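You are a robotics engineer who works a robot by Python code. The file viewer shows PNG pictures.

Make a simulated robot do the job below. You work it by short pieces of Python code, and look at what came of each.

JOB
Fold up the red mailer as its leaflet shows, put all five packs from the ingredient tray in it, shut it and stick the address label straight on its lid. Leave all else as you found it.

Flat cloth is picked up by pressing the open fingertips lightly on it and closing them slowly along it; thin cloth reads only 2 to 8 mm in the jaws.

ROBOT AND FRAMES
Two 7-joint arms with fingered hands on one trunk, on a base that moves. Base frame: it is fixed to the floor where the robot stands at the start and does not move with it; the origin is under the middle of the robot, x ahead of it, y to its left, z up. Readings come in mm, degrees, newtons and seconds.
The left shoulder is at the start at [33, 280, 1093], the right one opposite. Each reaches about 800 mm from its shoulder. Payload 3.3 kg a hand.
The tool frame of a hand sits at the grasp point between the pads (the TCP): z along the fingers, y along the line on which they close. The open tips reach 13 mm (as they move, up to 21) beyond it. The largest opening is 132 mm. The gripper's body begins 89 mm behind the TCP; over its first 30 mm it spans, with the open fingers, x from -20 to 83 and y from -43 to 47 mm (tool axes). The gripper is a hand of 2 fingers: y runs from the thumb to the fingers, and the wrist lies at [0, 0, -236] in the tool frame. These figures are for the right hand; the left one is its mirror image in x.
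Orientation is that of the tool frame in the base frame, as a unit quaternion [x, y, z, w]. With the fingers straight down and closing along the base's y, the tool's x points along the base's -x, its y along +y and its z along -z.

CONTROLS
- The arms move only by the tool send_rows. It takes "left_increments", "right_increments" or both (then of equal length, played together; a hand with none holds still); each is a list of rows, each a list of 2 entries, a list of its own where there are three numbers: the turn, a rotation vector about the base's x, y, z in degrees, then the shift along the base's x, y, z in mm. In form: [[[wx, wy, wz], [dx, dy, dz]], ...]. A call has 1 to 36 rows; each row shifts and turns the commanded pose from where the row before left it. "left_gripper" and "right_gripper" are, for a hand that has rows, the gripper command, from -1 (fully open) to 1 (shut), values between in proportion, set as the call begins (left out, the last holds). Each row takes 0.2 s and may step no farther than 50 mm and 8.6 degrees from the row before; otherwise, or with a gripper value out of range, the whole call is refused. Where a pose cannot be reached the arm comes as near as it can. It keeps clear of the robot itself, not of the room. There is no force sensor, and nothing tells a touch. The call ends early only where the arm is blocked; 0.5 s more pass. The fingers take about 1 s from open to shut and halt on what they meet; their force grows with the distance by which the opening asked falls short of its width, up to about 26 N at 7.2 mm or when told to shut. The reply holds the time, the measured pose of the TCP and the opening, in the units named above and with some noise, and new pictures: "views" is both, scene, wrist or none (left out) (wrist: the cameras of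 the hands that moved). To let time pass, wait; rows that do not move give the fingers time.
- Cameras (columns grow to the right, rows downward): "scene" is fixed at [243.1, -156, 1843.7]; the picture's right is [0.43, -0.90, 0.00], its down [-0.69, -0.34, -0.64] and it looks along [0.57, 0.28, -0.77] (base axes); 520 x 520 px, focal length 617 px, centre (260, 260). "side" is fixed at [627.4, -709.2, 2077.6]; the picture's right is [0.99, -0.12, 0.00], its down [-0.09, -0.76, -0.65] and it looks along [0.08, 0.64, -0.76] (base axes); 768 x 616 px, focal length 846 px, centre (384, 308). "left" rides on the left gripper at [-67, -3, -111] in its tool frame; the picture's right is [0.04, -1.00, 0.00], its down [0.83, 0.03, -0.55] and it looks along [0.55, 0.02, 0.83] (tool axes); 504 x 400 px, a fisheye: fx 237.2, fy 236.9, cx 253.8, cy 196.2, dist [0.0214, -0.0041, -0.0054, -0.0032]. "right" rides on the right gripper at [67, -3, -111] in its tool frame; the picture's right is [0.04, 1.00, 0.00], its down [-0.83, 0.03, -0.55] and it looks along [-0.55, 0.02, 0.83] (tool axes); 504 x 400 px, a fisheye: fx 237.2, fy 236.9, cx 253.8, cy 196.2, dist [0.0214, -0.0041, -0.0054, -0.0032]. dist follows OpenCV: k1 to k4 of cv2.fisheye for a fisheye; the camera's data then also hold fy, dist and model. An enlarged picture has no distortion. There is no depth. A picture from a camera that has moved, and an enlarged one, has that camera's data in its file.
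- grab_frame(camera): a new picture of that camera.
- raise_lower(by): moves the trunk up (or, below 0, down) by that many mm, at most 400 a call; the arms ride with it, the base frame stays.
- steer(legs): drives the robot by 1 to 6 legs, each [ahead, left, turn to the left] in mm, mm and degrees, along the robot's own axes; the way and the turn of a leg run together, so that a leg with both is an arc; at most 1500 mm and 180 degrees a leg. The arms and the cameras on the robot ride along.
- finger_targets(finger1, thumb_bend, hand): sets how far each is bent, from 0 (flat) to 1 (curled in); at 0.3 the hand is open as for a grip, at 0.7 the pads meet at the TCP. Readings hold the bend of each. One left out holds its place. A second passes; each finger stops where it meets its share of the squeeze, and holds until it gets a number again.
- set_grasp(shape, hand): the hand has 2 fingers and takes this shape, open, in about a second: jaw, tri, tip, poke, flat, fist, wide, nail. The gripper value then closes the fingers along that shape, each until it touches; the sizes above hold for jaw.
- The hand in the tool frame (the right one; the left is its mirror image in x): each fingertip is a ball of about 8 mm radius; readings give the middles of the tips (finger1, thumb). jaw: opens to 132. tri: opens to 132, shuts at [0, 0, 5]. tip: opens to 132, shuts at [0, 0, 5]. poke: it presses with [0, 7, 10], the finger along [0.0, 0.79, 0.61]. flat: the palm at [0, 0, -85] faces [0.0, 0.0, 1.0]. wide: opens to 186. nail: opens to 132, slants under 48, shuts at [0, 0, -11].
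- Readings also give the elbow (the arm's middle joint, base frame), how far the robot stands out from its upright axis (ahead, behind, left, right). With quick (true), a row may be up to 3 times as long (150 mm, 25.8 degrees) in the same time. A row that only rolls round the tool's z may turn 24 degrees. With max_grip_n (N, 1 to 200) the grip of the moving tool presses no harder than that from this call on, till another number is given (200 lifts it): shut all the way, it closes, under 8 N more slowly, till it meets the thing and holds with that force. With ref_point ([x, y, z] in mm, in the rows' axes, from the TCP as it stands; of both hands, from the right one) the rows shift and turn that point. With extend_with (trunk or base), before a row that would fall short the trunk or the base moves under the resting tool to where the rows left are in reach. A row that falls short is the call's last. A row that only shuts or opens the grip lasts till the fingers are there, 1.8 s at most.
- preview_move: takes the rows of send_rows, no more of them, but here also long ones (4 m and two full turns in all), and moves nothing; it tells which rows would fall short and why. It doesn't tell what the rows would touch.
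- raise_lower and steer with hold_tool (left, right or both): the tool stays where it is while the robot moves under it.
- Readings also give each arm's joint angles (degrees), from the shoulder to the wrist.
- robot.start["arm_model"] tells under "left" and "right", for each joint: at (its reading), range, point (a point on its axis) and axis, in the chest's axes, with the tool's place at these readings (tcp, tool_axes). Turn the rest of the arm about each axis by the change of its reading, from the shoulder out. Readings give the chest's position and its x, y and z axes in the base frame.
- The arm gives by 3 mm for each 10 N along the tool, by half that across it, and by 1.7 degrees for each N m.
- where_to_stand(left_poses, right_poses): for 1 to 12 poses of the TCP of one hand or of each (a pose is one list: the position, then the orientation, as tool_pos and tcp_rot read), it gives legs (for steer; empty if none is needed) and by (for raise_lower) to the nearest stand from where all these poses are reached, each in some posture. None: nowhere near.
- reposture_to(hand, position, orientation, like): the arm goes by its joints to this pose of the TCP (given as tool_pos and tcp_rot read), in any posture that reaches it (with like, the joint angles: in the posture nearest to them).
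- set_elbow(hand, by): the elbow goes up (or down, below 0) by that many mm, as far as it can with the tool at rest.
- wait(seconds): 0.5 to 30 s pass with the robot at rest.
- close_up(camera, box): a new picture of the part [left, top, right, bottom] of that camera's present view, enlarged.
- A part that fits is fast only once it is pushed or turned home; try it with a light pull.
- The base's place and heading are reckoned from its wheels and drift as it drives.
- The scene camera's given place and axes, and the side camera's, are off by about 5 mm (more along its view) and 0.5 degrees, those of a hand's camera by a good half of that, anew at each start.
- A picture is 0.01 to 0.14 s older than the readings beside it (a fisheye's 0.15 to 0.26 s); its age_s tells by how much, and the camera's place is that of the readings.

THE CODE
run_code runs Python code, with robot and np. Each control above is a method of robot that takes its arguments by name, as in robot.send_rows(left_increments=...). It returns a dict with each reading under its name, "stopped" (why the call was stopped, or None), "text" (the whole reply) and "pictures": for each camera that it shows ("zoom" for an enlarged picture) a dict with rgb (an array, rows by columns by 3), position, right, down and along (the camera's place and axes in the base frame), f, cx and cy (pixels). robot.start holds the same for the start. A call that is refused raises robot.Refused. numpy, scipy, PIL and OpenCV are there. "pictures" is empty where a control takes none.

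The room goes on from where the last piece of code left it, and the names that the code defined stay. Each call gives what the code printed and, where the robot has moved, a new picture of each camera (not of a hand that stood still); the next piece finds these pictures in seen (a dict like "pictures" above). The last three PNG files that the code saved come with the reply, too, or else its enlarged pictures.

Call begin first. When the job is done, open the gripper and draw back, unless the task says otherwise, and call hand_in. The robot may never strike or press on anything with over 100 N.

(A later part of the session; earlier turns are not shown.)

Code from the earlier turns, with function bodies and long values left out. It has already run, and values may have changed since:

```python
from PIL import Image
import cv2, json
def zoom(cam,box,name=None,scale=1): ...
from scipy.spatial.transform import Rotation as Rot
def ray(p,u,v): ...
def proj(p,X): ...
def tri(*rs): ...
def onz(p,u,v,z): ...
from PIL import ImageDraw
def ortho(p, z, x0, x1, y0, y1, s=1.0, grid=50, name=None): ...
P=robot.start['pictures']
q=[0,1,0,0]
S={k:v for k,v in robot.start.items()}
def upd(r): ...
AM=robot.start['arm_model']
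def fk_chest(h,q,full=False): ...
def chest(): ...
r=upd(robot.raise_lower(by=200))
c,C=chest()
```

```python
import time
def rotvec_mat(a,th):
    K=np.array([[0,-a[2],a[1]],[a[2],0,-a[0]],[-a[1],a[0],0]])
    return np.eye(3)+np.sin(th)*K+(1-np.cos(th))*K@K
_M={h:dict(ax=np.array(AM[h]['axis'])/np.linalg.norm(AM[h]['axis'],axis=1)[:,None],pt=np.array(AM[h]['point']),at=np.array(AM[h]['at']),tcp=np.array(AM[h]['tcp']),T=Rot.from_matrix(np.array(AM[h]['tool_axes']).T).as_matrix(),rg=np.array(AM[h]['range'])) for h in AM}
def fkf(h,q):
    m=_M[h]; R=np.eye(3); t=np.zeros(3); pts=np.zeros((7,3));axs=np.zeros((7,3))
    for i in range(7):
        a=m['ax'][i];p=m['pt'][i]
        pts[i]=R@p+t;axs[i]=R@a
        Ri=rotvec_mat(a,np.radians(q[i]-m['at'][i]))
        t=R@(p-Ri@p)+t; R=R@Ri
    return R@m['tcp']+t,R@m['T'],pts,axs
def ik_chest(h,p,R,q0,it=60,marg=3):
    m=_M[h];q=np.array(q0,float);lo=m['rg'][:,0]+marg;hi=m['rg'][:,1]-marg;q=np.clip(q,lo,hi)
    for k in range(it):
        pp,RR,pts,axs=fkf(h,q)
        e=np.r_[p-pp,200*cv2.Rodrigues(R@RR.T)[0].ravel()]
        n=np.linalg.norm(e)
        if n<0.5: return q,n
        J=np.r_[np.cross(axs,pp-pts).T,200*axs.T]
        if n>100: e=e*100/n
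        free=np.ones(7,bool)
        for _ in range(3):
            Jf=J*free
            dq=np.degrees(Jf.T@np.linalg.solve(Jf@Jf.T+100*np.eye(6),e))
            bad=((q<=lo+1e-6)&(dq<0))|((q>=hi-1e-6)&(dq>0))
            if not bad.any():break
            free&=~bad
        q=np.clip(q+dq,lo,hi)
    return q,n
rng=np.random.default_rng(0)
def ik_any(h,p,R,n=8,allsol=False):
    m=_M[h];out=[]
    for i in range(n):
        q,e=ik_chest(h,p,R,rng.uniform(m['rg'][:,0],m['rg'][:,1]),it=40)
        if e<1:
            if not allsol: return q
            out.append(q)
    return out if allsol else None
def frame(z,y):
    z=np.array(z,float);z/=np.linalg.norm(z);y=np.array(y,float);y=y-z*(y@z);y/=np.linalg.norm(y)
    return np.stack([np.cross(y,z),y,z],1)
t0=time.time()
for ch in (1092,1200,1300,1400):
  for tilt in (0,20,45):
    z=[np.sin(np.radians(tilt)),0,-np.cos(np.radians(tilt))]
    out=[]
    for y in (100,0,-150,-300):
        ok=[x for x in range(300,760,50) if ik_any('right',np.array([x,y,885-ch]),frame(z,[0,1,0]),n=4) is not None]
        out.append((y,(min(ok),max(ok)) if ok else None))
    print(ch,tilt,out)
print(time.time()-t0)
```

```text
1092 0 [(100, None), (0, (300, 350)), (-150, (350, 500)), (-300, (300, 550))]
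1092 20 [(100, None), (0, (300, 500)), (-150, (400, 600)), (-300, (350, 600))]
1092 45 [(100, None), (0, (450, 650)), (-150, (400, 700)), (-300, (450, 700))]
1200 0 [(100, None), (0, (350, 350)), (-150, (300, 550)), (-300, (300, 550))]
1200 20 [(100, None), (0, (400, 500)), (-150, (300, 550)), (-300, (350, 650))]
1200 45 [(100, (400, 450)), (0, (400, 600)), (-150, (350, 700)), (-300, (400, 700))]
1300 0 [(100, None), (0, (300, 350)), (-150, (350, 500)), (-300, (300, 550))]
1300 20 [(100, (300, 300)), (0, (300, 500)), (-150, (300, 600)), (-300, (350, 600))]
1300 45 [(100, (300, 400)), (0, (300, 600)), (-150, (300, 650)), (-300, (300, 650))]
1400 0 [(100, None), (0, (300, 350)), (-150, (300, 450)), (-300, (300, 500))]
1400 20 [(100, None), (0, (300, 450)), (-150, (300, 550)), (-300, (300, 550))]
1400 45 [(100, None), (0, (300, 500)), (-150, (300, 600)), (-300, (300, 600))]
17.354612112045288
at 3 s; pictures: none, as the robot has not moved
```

```python
TH=np.radians(-18.2); n_=np.array([np.cos(TH),np.sin(TH),0]); t_=np.array([-np.sin(TH),np.cos(TH),0])
r=upd(robot.steer(legs=[[0,0,-18.1],[0,385,0],[150,0,0]])); print(r['text'])
```

```text
t: 8.3
left_tool_pos: [700.1, 401.9, 1259.5]
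left_tcp_rot: [0.153, 0.988, 0.0, -0.001]
left_width: 132.2
left_shape: jaw
left_bend: [0.3, 0.3]
left_fingertips: [[0.3, 74.4, 4.3], [0.1, -75.3, 5.3]]
left_joint angles: [146.7, 7.5, -128.6, 77.6, -81.0, 59.4, -125.2]
left_elbow: [539.7, 557.2, 1525.3]
right_tool_pos: [545.2, 41.2, 1283.1]
right_tcp_rot: [0.153, 0.988, 0.0, -0.002]
right_width: 131.8
right_shape: jaw
right_bend: [0.3, 0.3]
right_fingertips: [[-0.7, 73.2, 5.7], [-0.4, -74.8, 5.6]]
right_joint angles: [152.2, 11.0, -123.5, 85.2, -84.4, 60.6, 58.1]
right_elbow: [333.3, -15.8, 1541.1]
trunk travel left (down, up): [-573.0, 188.0]
robot x, y, heading: [263.2, 335.5, -17.7]
stands out: [491.0, 285.0, 369.0, 384.0]
chest position: [267.5, 334.5, 1291.9]
chest axes: [[0.9531, -0.3025, -0.011], [0.3026, 0.9531, 0.0001], [0.0105, -0.0034, 0.9999]]
at 8 s; pictures: scene, right, left, side
```

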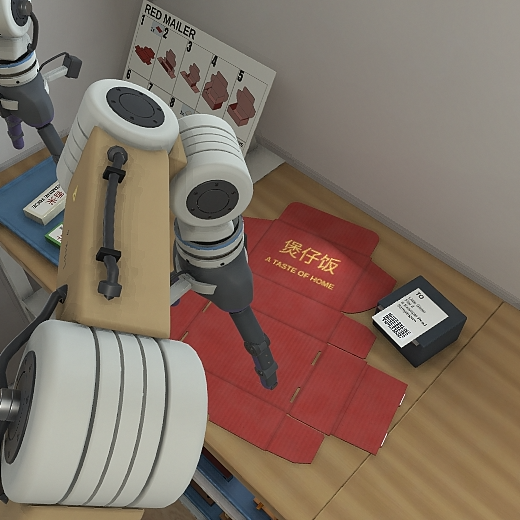

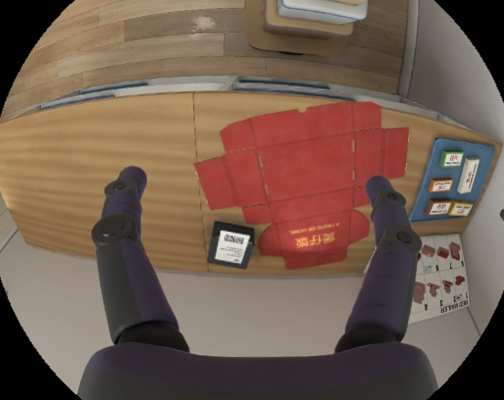

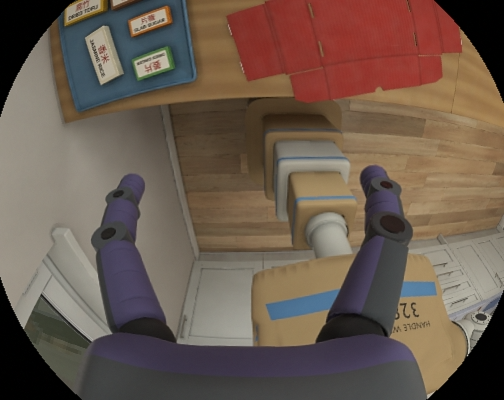

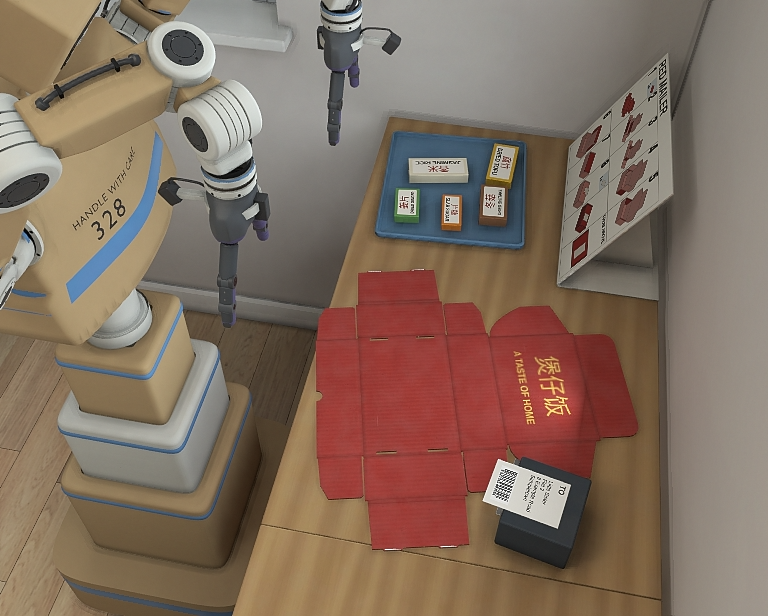

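```python
p=zoom('right',[190,20,430,130],'a.png',2)
print(p['rgb'].shape)
pr=seen['right']
def nt(X): X=np.array(X); return np.array([X@n_,X@t_,X[2]])
for u,v in [(100,95),(200,91),(300,97),(430,117)]:
    print('edge',nt(onz(pr,u,v,872)))
print(nt(np.r_[S['robot x, y, heading'][:2],0]))
for u,v in [(300,53),(300,77),(237,77)]:
    print([nt(onz(pr,u,v,z)) for z in (0,100,200)])
```

```text
(504, 504, 3)
edge [ 506.8 -162.7  872. ]
edge [514.9  94.5 872. ]
edge [518.4 312.  872. ]
edge [509.5 674.3 872. ]
[145.2 400.9   0. ]
[array([393.8, 461.5,   0. ]), array([397. , 443.3, 100. ]), array([400.2, 425. , 200. ])]
[array([533.8, 474.8,   0. ]), array([526.9, 455.6, 100. ]), array([520.1, 436.4, 200. ])]
[array([558.8, 118.9,   0. ]), array([550.1, 125.2, 100. ]), array([541.5, 131.6, 200. ])]
at 8 s; pictures: a.png
```

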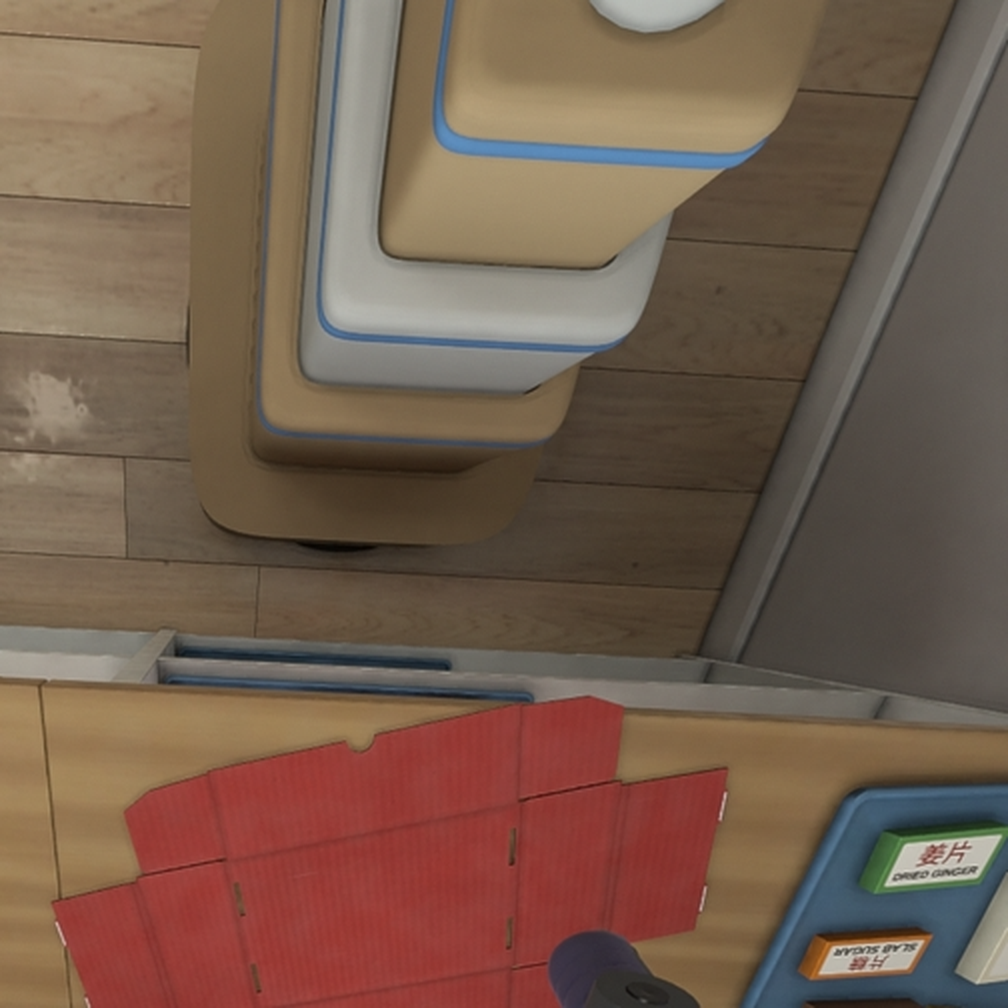

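```python
r=upd(robot.steer(legs=[[95,0,-0.4]])); print(r['robot x, y, heading'],r['stopped'])
RW=np.stack([n_,t_,[0,0,1]],1); OW=517*n_+400*t_+np.array([0,0,872.])
def W2B(p): return OW+np.array(p,float)@RW.T
def B2W(p): return (np.array(p,float)-OW)@RW
def meas(h): return B2W(S[h+'_tool_pos']),RW.T@Rot.from_quat(S[h+'_tcp_rot']).as_matrix()
def tips(h):
    p,R=meas(h); return p+np.array(S[h+'_fingertips'])@R.T
for i in range(5):
    r=upd(robot.wait(seconds=0.5)); print(meas('left')[0],meas('right')[0],r['left_tcp_rot'])
for shp in ('nail','poke','flat','fist','wide','tip','jaw'):
    r=upd(robot.set_grasp(shape=shp,hand='left')); print(shp,r['left_bend'],r['left_fingertips'],r['left_width'])
```

```text
[354.4, 310.8, -17.8] None
[120.5 198.8 386.5] [  83.2 -192.   409.9] [0.157, 0.988, 0.0, -0.002]
[120.2 198.7 386.6] [  83.  -192.   409.9] [0.157, 0.988, 0.0, -0.002]
[120.3 198.7 386.5] [  83.1 -192.1  409.9] [0.157, 0.988, 0.0, -0.002]
[120.4 198.6 386.5] [  83.1 -192.1  409.9] [0.157, 0.988, 0.0, -0.002]
[120.4 198.6 386.5] [  83.1 -192.1  409.9] [0.157, 0.988, 0.0, -0.002]
nail [0.3, 0.3] [[0.3, 74.4, 4.3], [0.1, -75.3, 5.3]] 132.2
poke [0.8, 0.33] [[0.8, 9.9, -31.3], [-0.5, 3.1, 4.4]] 0.0
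flat [0.51, 0.71] [[-0.2, 33.1, 16.4], [-0.3, 24.6, 1.4]] 0.0
fist [0.72, 0.7] [[0.7, 0.5, 8.1], [0.6, -6.8, 2.3]] 0.0
wide [0.28, 0.34] [[0.4, 75.3, 3.6], [0.0, -93.5, -8.1]] 120.8
tip [0.29, 0.17] [[-0.2, 75.1, 4.8], [0.0, -75.1, 5.4]] 131.8
jaw [0.3, 0.29] [[0.4, 73.8, 5.1], [-0.1, -74.1, 5.3]] 131.8
at 20 s; pictures: scene, right, left, side
```

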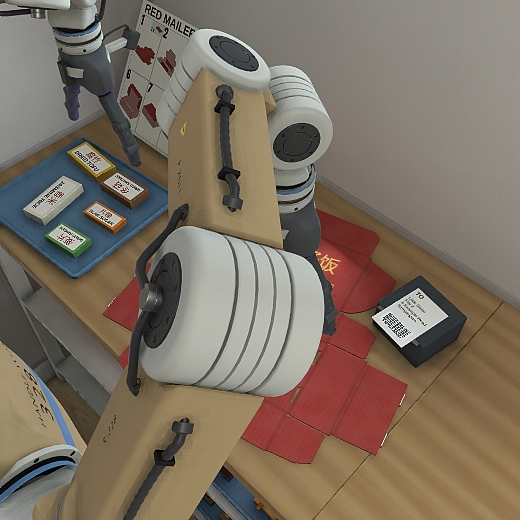

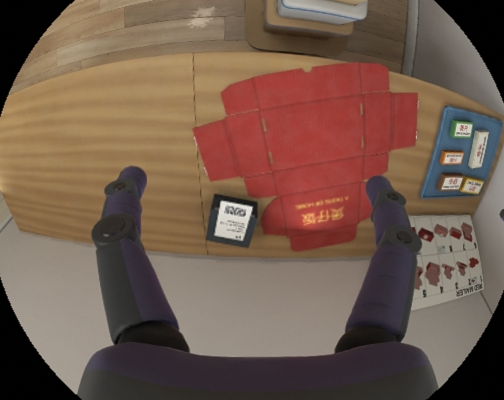

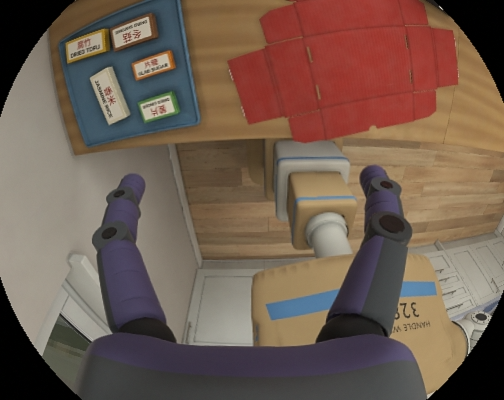

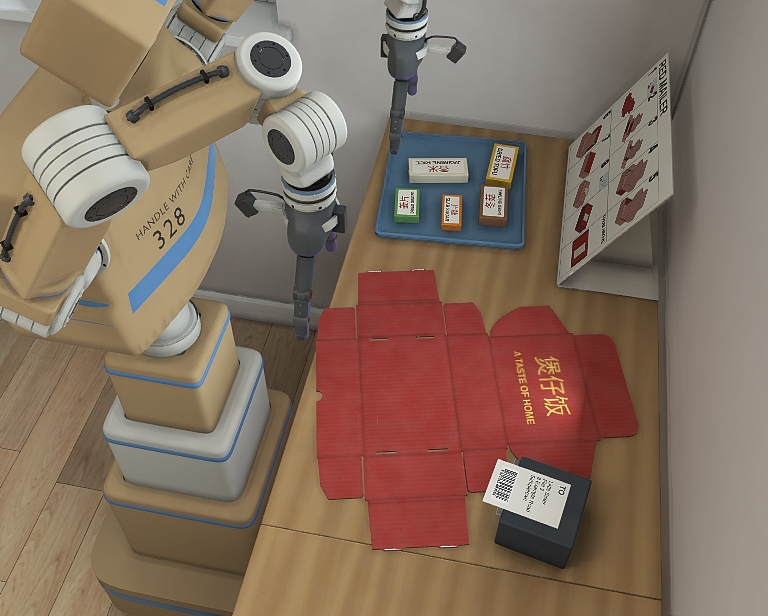

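```python
CMD={h:meas(h) for h in('left','right')}
def sync(*hs):
    for h in hs or ('left','right'): CMD[h]=meas(h)
def rv(R): return Rot.from_matrix(R).as_rotvec(degrees=True)
def RV(v): return Rot.from_rotvec(v,degrees=True).as_matrix()
def Rz(a): return RV([0,0,a])
def Rx(a): return RV([a,0,0])
def Ry(a): return RV([0,a,0])
def interp(a,b,n):
    w=rv(b[1]@a[1].T)
    return [(a[0]+(b[0]-a[0])*k/n,RV(w*k/n)@a[1]) for k in range(1,n+1)]
def nrows(a,b,v,w): return max(1,int(np.ceil(max(np.linalg.norm(b[0]-a[0])/v,np.linalg.norm(rv(b[1]@a[1].T))/w)-1e-6)))
def torows(start,path):
    rows=[];a=start
    for b in path:
        rows.append([(RW@rv(b[1]@a[1].T)).tolist(),(RW@(b[0]-a[0])).tolist()]);a=b
    return rows
def show(hs=('left','right')):
    for h in hs:
        p,R=meas(h)
        print(h,'p',p,'err',p-CMD[h][0],'rot',rv(R@CMD[h][1].T),'w',S[h+'_width'],'tips',tips(h).ravel(),'q',np.round(S[h+'_joint angles']).astype(int))
def play(L=None,R=None,gl=None,gr=None,quiet=False,**kw):
    paths={h:list(p) for h,p in(('left',L),('right',R)) if p is not None}
    n=max(len(p) for p in paths.values())
    for h in paths: paths[h]+= [paths[h][-1]]*(n-len(paths[h]))
    for i in range(0,n,36):
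        a=dict(kw)
        for h,p in paths.items():
            a[h+'_increments']=torows(CMD[h],p[i:i+36])
            g=gl if h=='left' else gr
            if g is not None and i==0: a[h+'_gripper']=float(g)
        r=upd(robot.send_rows(**a))
        if r['stopped']:
            print('STOPPED',r['stopped']); sync(*paths); show(paths); raise RuntimeError('stopped')
        for h,p in paths.items(): CMD[h]=p[min(i+35,n-1)]
        extra=[l for l in r['text'].split('\n') if not any(l.startswith(k) for k in('t:','left_','right_','trunk travel','robot x','stands out','chest '))]
        if extra: print('NOTE',extra)
    if not quiet: show(paths)
    return r
def pose(h,t):
    if t is None: return None
    if isinstance(t,tuple): return (np.array(t[0],float) if t[0] is not None else CMD[h][0],t[1] if t[1] is not None else CMD[h][1])
    return (np.array(t,float),CMD[h][1])
def go(L=None,R=None,v=25,w=6,gl=None,gr=None,**kw):
    if gl is not None and L is None: L=CMD['left']
    if gr is not None and R is None: R=CMD['right']
    T={h:pose(h,t) for h,t in(('left',L),('right',R)) if t is not None}
    n=max(nrows(CMD[h],T[h],v,w) for h in T)
    return play(interp(CMD['left'],T['left'],n) if 'left' in T else None,interp(CMD['right'],T['right'],n) if 'right' in T else None,gl,gr,**kw)
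def rel(h,d,**kw): return go(**{('L' if h=='left' else 'R'):CMD[h][0]+np.array(d,float)},**kw)
def tochest(p,R):
    c,C=chest(); return C.T@(W2B(p)-c),C.T@RW@R
def sols(h,p,R,n=30):
    pc,Rc=tochest(p,R); out=ik_any(h,pc,Rc,n=n,allsol=True); rg=_M[h]['rg']
    res=[]
    for q in out:
        c,C=chest(); el=B2W(C@fkf(h,q)[2][3]+c)
        res.append((min((q-rg[:,0]).min(),(rg[:,1]-q).min()),q,el))
    return sorted(res,key=lambda a:-a[0])
def lean(az,tilt,spin=0):
    # tool z points down, tilted by 'tilt' toward azimuth az (deg, W frame); spin = yaw of the upright hand (0: y along +Y, x along -X)
    R0=Rz(spin)@np.diag([-1.,1,-1]); a=np.radians(az)
    return RV(np.array([np.sin(a),-np.cos(a),0])*tilt)@R0
print(lean(0,30)[:,2],lean(90,30)[:,2],B2W(S['chest position']))
for h,p,R in[('right',[150,-50,20],lean(45,35,180)),('right',[150,-50,20],lean(45,35,0)),('right',[150,-200,20],lean(90,45,180)),('left',[150,50,20],lean(-45,35,0))]:
    print(h,p)
    for m,q,el in sols(h,p,R,20)[:6]: print('  ',round(m),q.round(),el.round())
```

```text
[ 0.5  0.  -0.9] [ 0.   0.5 -0.9] [-272.6    1.7  419.8]
right [150, -50, 20]
   39 [  76.   23. -108.  101.  -34.  -32. -118.] [  12. -368.  344.]
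   37 [  60.   26.  -83.  100.  -47.  -38. -131.] [ -18. -379.  283.]
   10 [  95.   11. -137.  102.  -15.  -27. -101.] [  35. -316.  421.]
   7 [ 15.  -9.  -5.  96. -66. -74. 165.] [-157. -232.  149.]
   5 [ 15.  -8.  -6.  96. -67. -74. 167.] [-155. -235.  149.]
   3 [  6. -20.  -1. 101. -30. -81. 120.] [-200. -178.  151.]
right [150, -50, 20]
   43 [ 67.  25. -94. 100. -41. -35.  54.] [  -3. -377.  310.]
   37 [ 59.  26. -82. 100. -47. -38.  48.] [ -20. -379.  279.]
   36 [ 57.  26. -80.  99. -48. -39.  47.] [ -23. -378.  274.]
   22 [ 36.  18. -48.  97. -62. -51.  28.] [ -74. -350.  202.]
   21 [ 35.  18. -46.  97. -63. -51.  27.] [ -77. -347.  199.]
   8 [ 11. -15.  -0.  98. -56. -79. -33.] [-177. -203.  149.]
right [150, -200, 20]
   27 [  72.   43. -101.   72.  -39.   33. -145.] [ -37. -456.  342.]
   19 [  66.   42.  -87.   69.  -51.   29. -153.] [ -42. -453.  324.]
   9 [  88.   38. -138.   76.   -3.   38. -121.] [ -15. -442.  387.]
   3 [  54.   37.  -56.   60.  -73.   15. -169.] [ -48. -434.  285.]
left [150, 50, 20]
   43 [  74.   23. -104.  100.  -37.  -33. -120.] [  7. 371. 334.]
   42 [  67.   24.  -94.   99.  -42.  -35. -126.] [ -5. 377. 308.]
   30 [  83.   19. -117.  100.  -29.  -30. -113.] [ 20. 356. 369.]
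   25 [  85.   18. -122.  101.  -26.  -29. -110.] [ 24. 349. 381.]
   21 [  38.   18.  -50.   96.  -61.  -50. -151.] [-71. 353. 207.]
   9 [  95.    9. -138.  101.  -15.  -26. -100.] [ 33. 312. 423.]
at 20 s; pictures: none, as the robot has not moved
```

```python
def repost(h,p,R,like=None):
    if like is None:
        s=sols(h,p,R,25); like=s[0][1]; print('like',like.round(),s[0][0])
    r=upd(robot.reposture_to(hand=h,position=W2B(p).tolist(),orientation=Rot.from_matrix(RW@R).as_quat().tolist(),like=list(map(float,like))))
    if r['stopped']: print('STOP',r['stopped']); sync(h)
    else: CMD[h]=(np.array(p,float),R)
    show([h]); return r
repost('left',[120,200,200],lean(-45,35,0))
repost('right',[120,-200,200],lean(45,35,180))
print(S['chest position'],S['trunk travel left (down, up)'])
```

```text
like [ 124.   51. -127.  131.  -39.   -8. -105.] 13.101170394106049
left p [121.2 201.  199.9] err [ 1.2  1.  -0.1] rot [-0.2 -0.1 -0. ] w 131.8 tips [129.7 265.9 165.5 116.7 131.5 225.8] q [ 122   53 -123  132  -43   -9 -105]
like [  96.   58.  -87.  131.  -63.   -9. -108.] 13.283761859824352
right p [ 119.4 -199.3  199.9] err [-0.6  0.7 -0.1] rot [-0.2 -0.  -0.3] w 131.9 tips [ 127.4 -263.6  165.5  115.  -128.8  225.2] q [  96   58  -85  132  -65   -9 -105]
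[357.0, 305.5, 1285.7] [-573.0, 188.0]
at 26 s; pictures: scene, right, left, side
```

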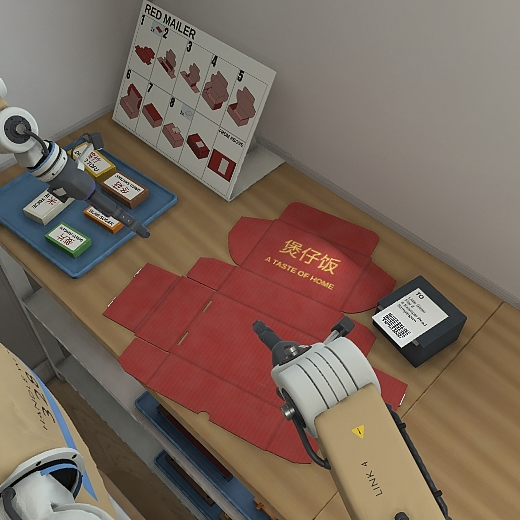

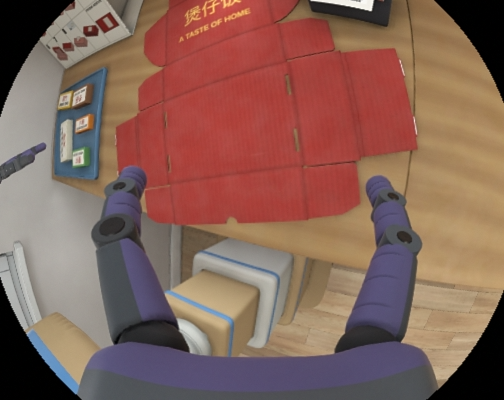

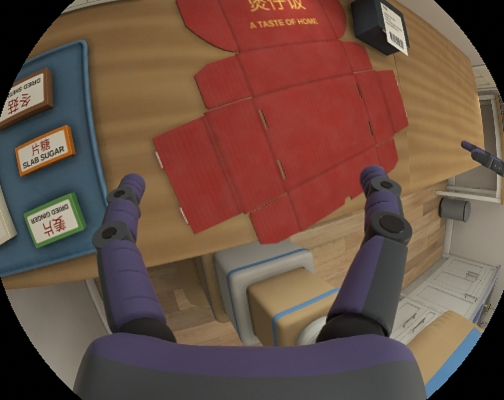

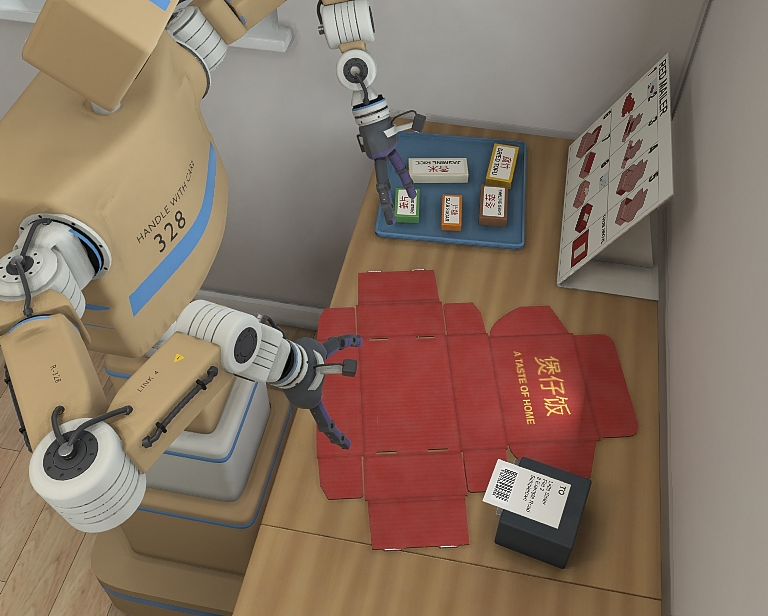

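```python
def grip(h,g,n=5,**kw):
    return play(**{('L' if h=='left' else 'R'):[CMD[h]]*n,('gl' if h=='left' else 'gr'):g},**kw)
def shape(h,s):
    return upd(robot.set_grasp(shape=s,hand=h))
shape('right','nail')
ims=[]
for g in (0,0.3,0.5,0.7,1):
    r=grip('right',g,quiet=True); print(g,r['right_width'],r['right_bend'],r['right_fingertips'])
    if g in(0.5,1): ims.append(zoom('right',[130,130,380,380])['rgb'])
Image.fromarray(np.hstack(ims)).save('a.png')
shape('right','jaw');ims=[]
for g in (0,0.3,0.5,0.7,1):
    r=grip('right',g,quiet=True); print(g,r['right_width'],r['right_bend'],r['right_fingertips'])
    if g in(0.5,1): ims.append(zoom('right',[130,130,380,380])['rgb'])
Image.fromarray(np.hstack(ims)).save('b.png')
```

```text
NOTE ["right joints allow a turn about the tool's z of: [280.0, -60.0]"]
0 66.4 [0.51, 0.44] [[0.5, 40.9, 1.1], [-0.7, -42.0, 0.9]]
NOTE ["right joints allow a turn about the tool's z of: [280.0, -60.0]"]
0.3 47.6 [0.6, 0.41] [[0.3, 30.8, -11.2], [1.0, -31.4, -11.4]]
NOTE ["right joints allow a turn about the tool's z of: [280.0, -60.0]"]
0.5 32.7 [0.65, 0.49] [[-0.2, 24.3, -10.2], [0.2, -25.0, -11.9]]
NOTE ["right joints allow a turn about the tool's z of: [280.0, -60.0]"]
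0.7 20.1 [0.7, 0.53] [[-0.1, 17.4, -10.8], [0.0, -18.8, -12.6]]
NOTE ["right joints allow a turn about the tool's z of: [280.0, -60.0]"]
1 0.0 [0.77, 0.87] [[0.2, 4.2, -12.3], [-0.3, -7.1, -11.8]]
NOTE ["right joints allow a turn about the tool's z of: [280.0, -60.0]"]
0 65.8 [0.5, 0.5] [[0.2, 39.4, 5.1], [0.0, -41.4, 6.1]]
NOTE ["right joints allow a turn about the tool's z of: [280.0, -60.0]"]
0.3 46.0 [0.57, 0.56] [[-0.2, 29.6, 4.6], [-0.4, -31.0, 4.9]]
NOTE ["right joints allow a turn about the tool's z of: [280.0, -60.0]"]
0.5 32.3 [0.6, 0.6] [[0.5, 23.7, 5.4], [0.2, -24.1, 4.7]]
NOTE ["right joints allow a turn about the tool's z of: [280.0, -60.0]"]
0.7 18.2 [0.64, 0.64] [[0.6, 18.0, 5.2], [0.1, -18.1, 4.6]]
NOTE ["right joints allow a turn about the tool's z of: [280.0, -60.0]"]
1 0.0 [0.71, 0.7] [[-0.1, 6.4, 5.2], [0.4, -4.5, 4.3]]
at 47 s; pictures: scene, right, side, a.png, b.png
```

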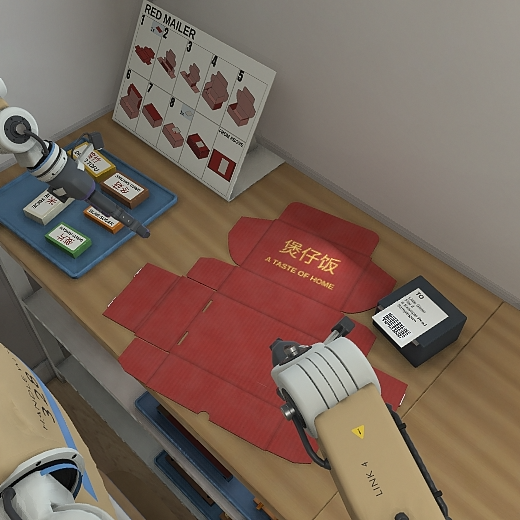

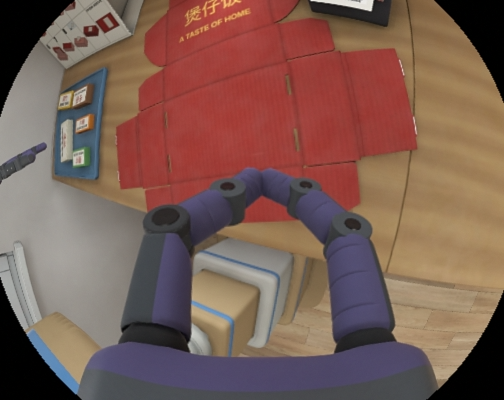

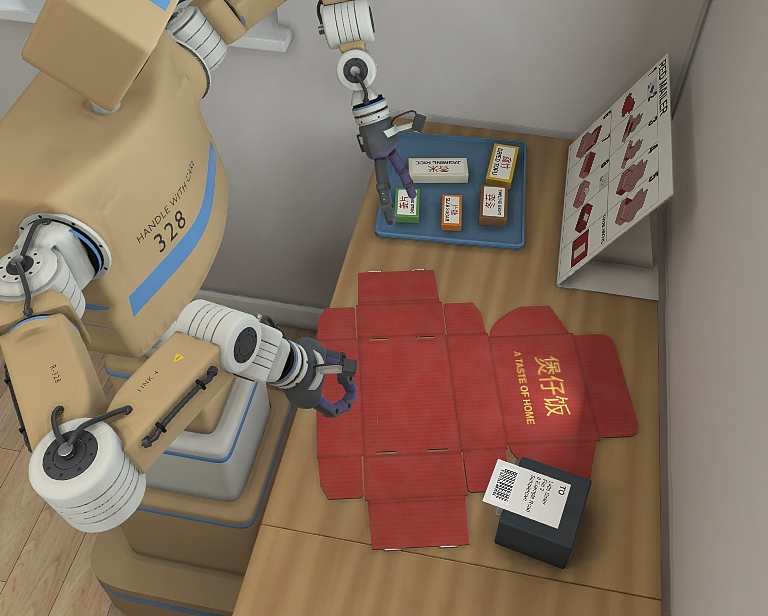

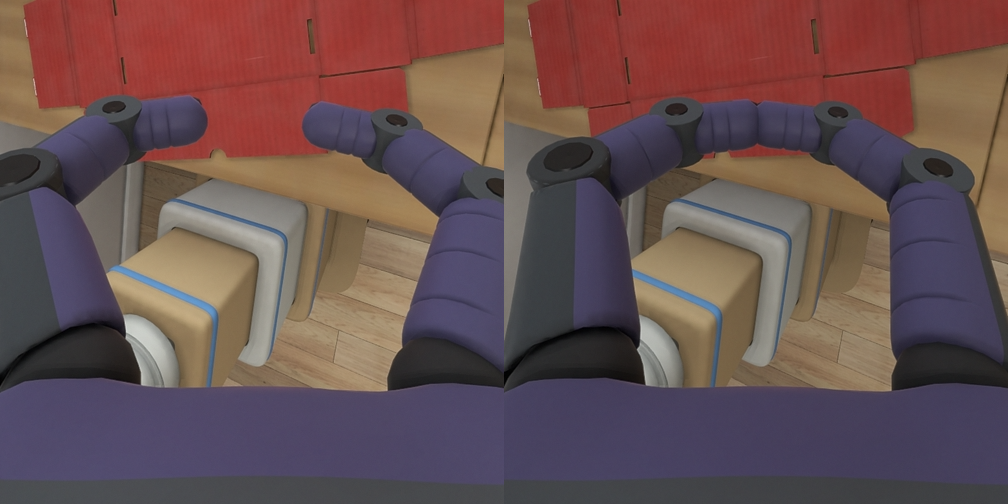

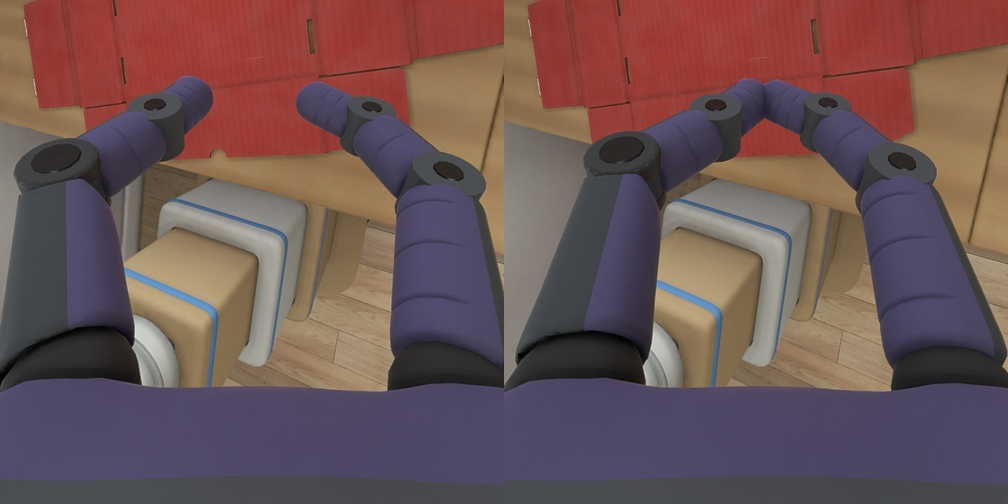

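```python
def camW(p):
    q=dict(p); q['position']=B2W(p['position'])
    for k in('right','down','along'): q[k]=np.array(p[k])@RW
    return q
def camT(p,h):
    q=camW(p); P_,R_=meas(h); q['position']=(q['position']-P_)@R_
    for k in('right','down','along'): q[k]=q[k]@R_
    return q
def sideview(h,x=9,s=3):
    p=camT(robot.grab_frame(camera=h)['pictures'][h],h)
    ys=np.arange(-110,110,1/s);zs=np.arange(30,-110,-1/s)
    Z,Y=np.meshgrid(zs,ys,indexing='ij')
    uv=proj(p,np.stack([np.full(Y.size,x if h=='right' else -x),Y.ravel(),Z.ravel()],1)).reshape(*Y.shape,2).astype(np.float32)
    im=Image.fromarray(cv2.remap(p['rgb'],uv[...,0]-.5,uv[...,1]-.5,cv2.INTER_CUBIC)); d=ImageDraw.Draw(im,'RGBA')
    for y in range(-100,101,20): d.line([((y+110)*s,0),((y+110)*s,1000)],fill=(255,255,255,80)); d.text(((y+110)*s,0),str(y),fill='yellow')
    for z in range(-100,21,20): d.line([(0,(30-z)*s),(1000,(30-z)*s)],fill=(255,255,255,80)); d.text((0,(30-z)*s),str(z),fill='yellow')
    return np.array(im)
_play=play
ims=[sideview('right',5)]
grip('right',-1,quiet=True); ims.append(sideview('right',5))
shape('right','nail'); grip('right',0.35,quiet=True); ims.append(sideview('right',5))
shape('right','poke'); upd(robot.wait(seconds=1)); print(S['right_fingertips']); ims.append(sideview('right',5))
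shape('right','flat'); upd(robot.wait(seconds=1)); print(S['right_fingertips']); ims.append(sideview('right',5))
shape('right','wide'); upd(robot.wait(seconds=1)); print(S['right_fingertips']); ims.append(sideview('right',5))
Image.fromarray(np.vstack([np.hstack(ims[i:i+2]) for i in(0,2,4)])).save('a.png')
```

```text
NOTE ["right joints allow a turn about the tool's z of: [280.0, -60.0]"]
NOTE ["right joints allow a turn about the tool's z of: [280.0, -60.0]"]
[[-1.1, 10.8, -33.2], [0.5, -0.3, 5.0]]
[[0.3, 32.0, 17.8], [0.1, 20.9, 3.8]]
[[-0.3, 102.1, -13.1], [0.2, -102.4, -14.9]]
at 59 s; pictures: scene, right, side, a.png
```

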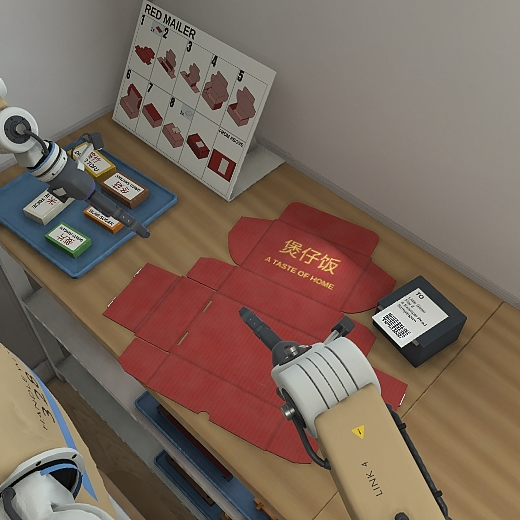

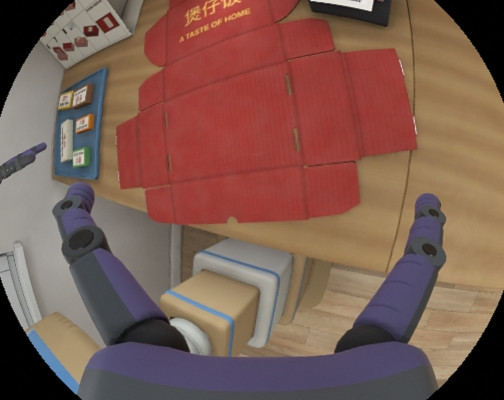

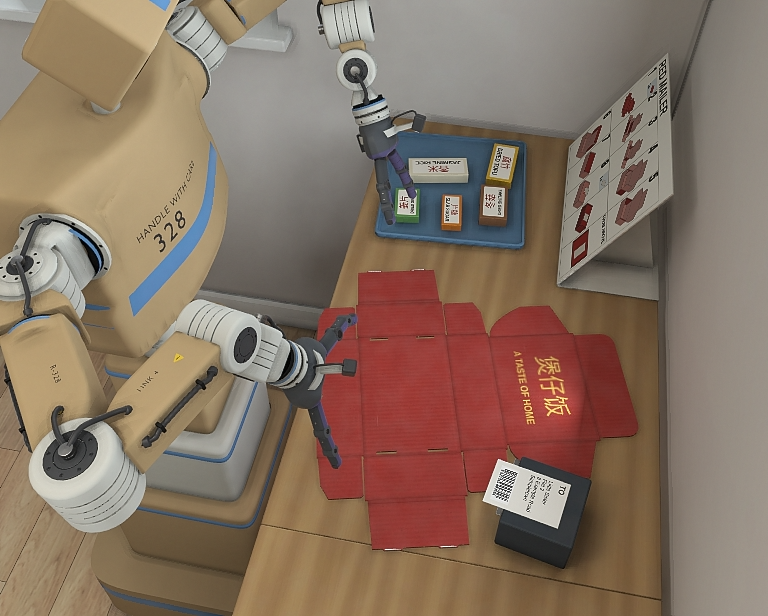

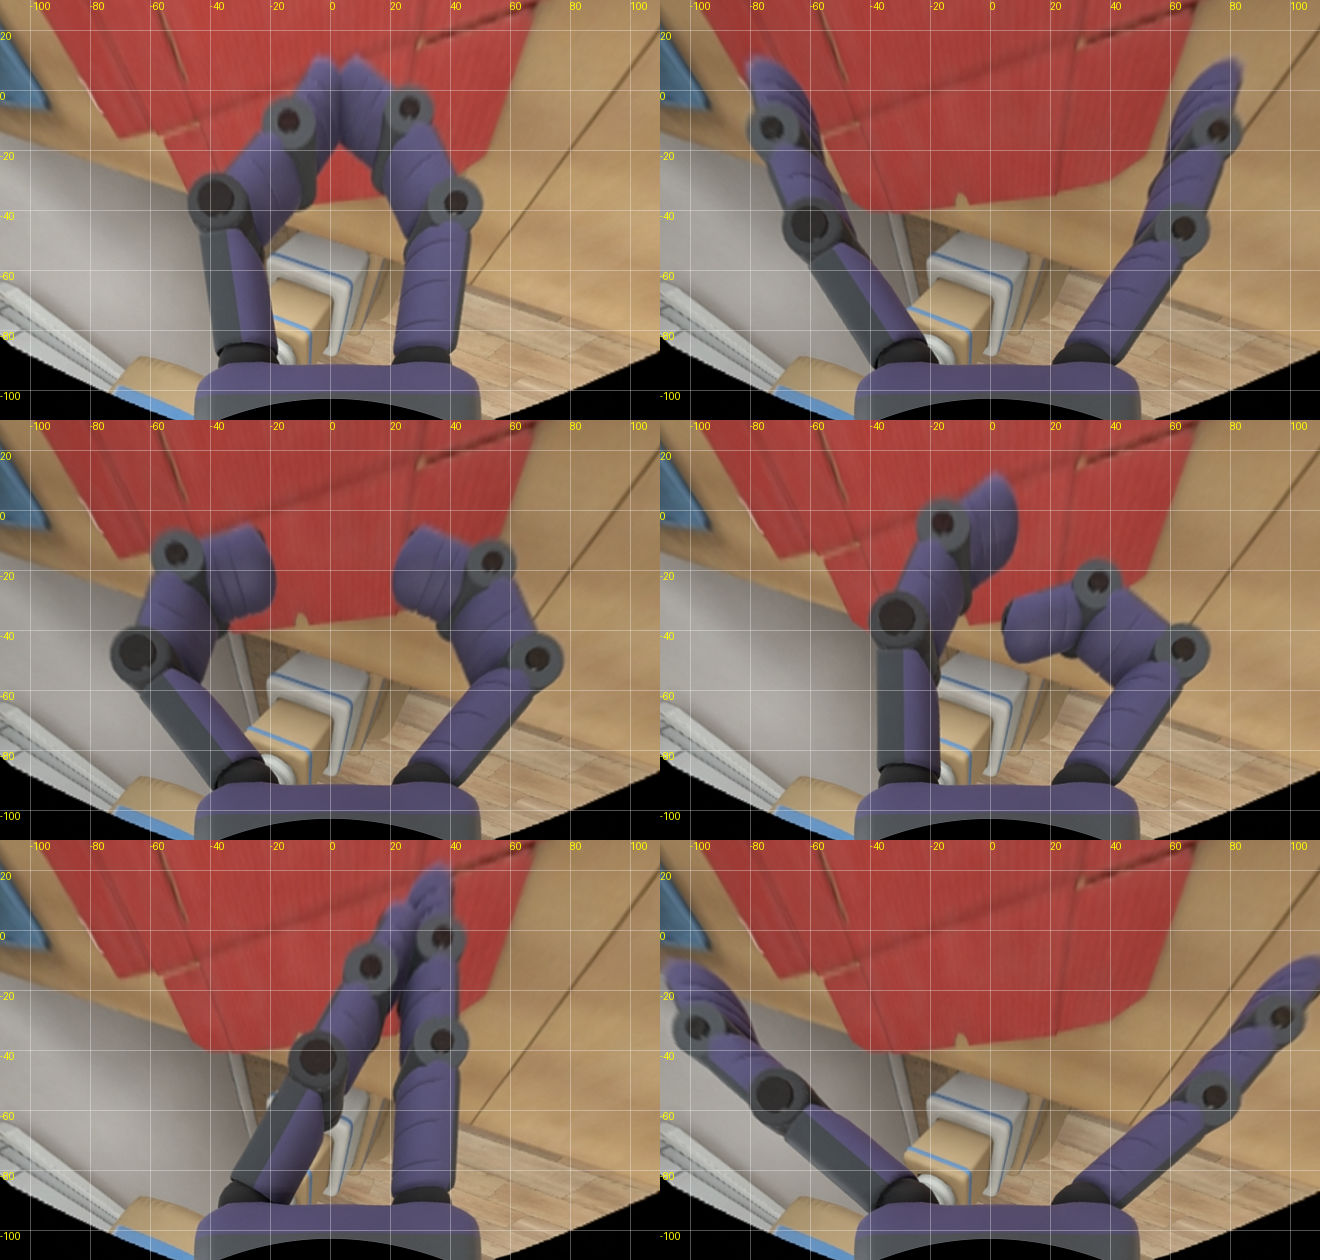

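```python
_src_note='joints allow'
def play(L=None,R=None,gl=None,gr=None,quiet=False,**kw):
    paths={h:list(p) for h,p in(('left',L),('right',R)) if p is not None}
    n=max(len(p) for p in paths.values())
    for h in paths: paths[h]+= [paths[h][-1]]*(n-len(paths[h]))
    for i in range(0,n,36):
        a=dict(kw)
        for h,p in paths.items():
            a[h+'_increments']=torows(CMD[h],p[i:i+36])
            g=gl if h=='left' else gr
            if g is not None and i==0: a[h+'_gripper']=float(g)
        r=upd(robot.send_rows(**a))
        extra=[l for l in r['text'].split('\n') if 'joints allow' not in l and not any(l.startswith(k) for k in('t:','left_','right_','trunk travel','robot x','stands out','chest '))]
        if extra: print('NOTE',extra)
        if r['stopped']:
            print('STOPPED',r['stopped']); show(paths); sync(*paths); raise RuntimeError('stopped')
        for h,p in paths.items(): CMD[h]=p[min(i+35,n-1)]
    if not quiet: show(paths)
    return r
def grab(c): return camW(robot.grab_frame(camera=c)['pictures'][c])
def zoomW(c,box,name=None,scale=1): return camW(zoom(c,box,name,scale))
def zat(c,X,half,name=None,scale=1):
    # enlarged picture about the W point X; half = half size in px of the present view
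    p=grab(c); u,v=proj(p,X)[0]; H,Wd=p['rgb'].shape[:2]
    u=np.clip(u,half,Wd-half);v=np.clip(v,half,H-half)
    return zoomW(c,[int(u-half),int(v-half),int(u+half),int(v+half)],name,scale)
shape('right','jaw')
a=ortho(grab('right'),2,-50,560,-400,400,1.3,name='a.png')
a=ortho(grab('left'),2,-50,560,-400,400,1.3,name='b.png')
a=ortho(grab('side'),2,-50,560,-400,400,1.3,name='c.png')
```

```text
at 60 s; pictures: scene, right, side, a.png, b.png, c.png
```

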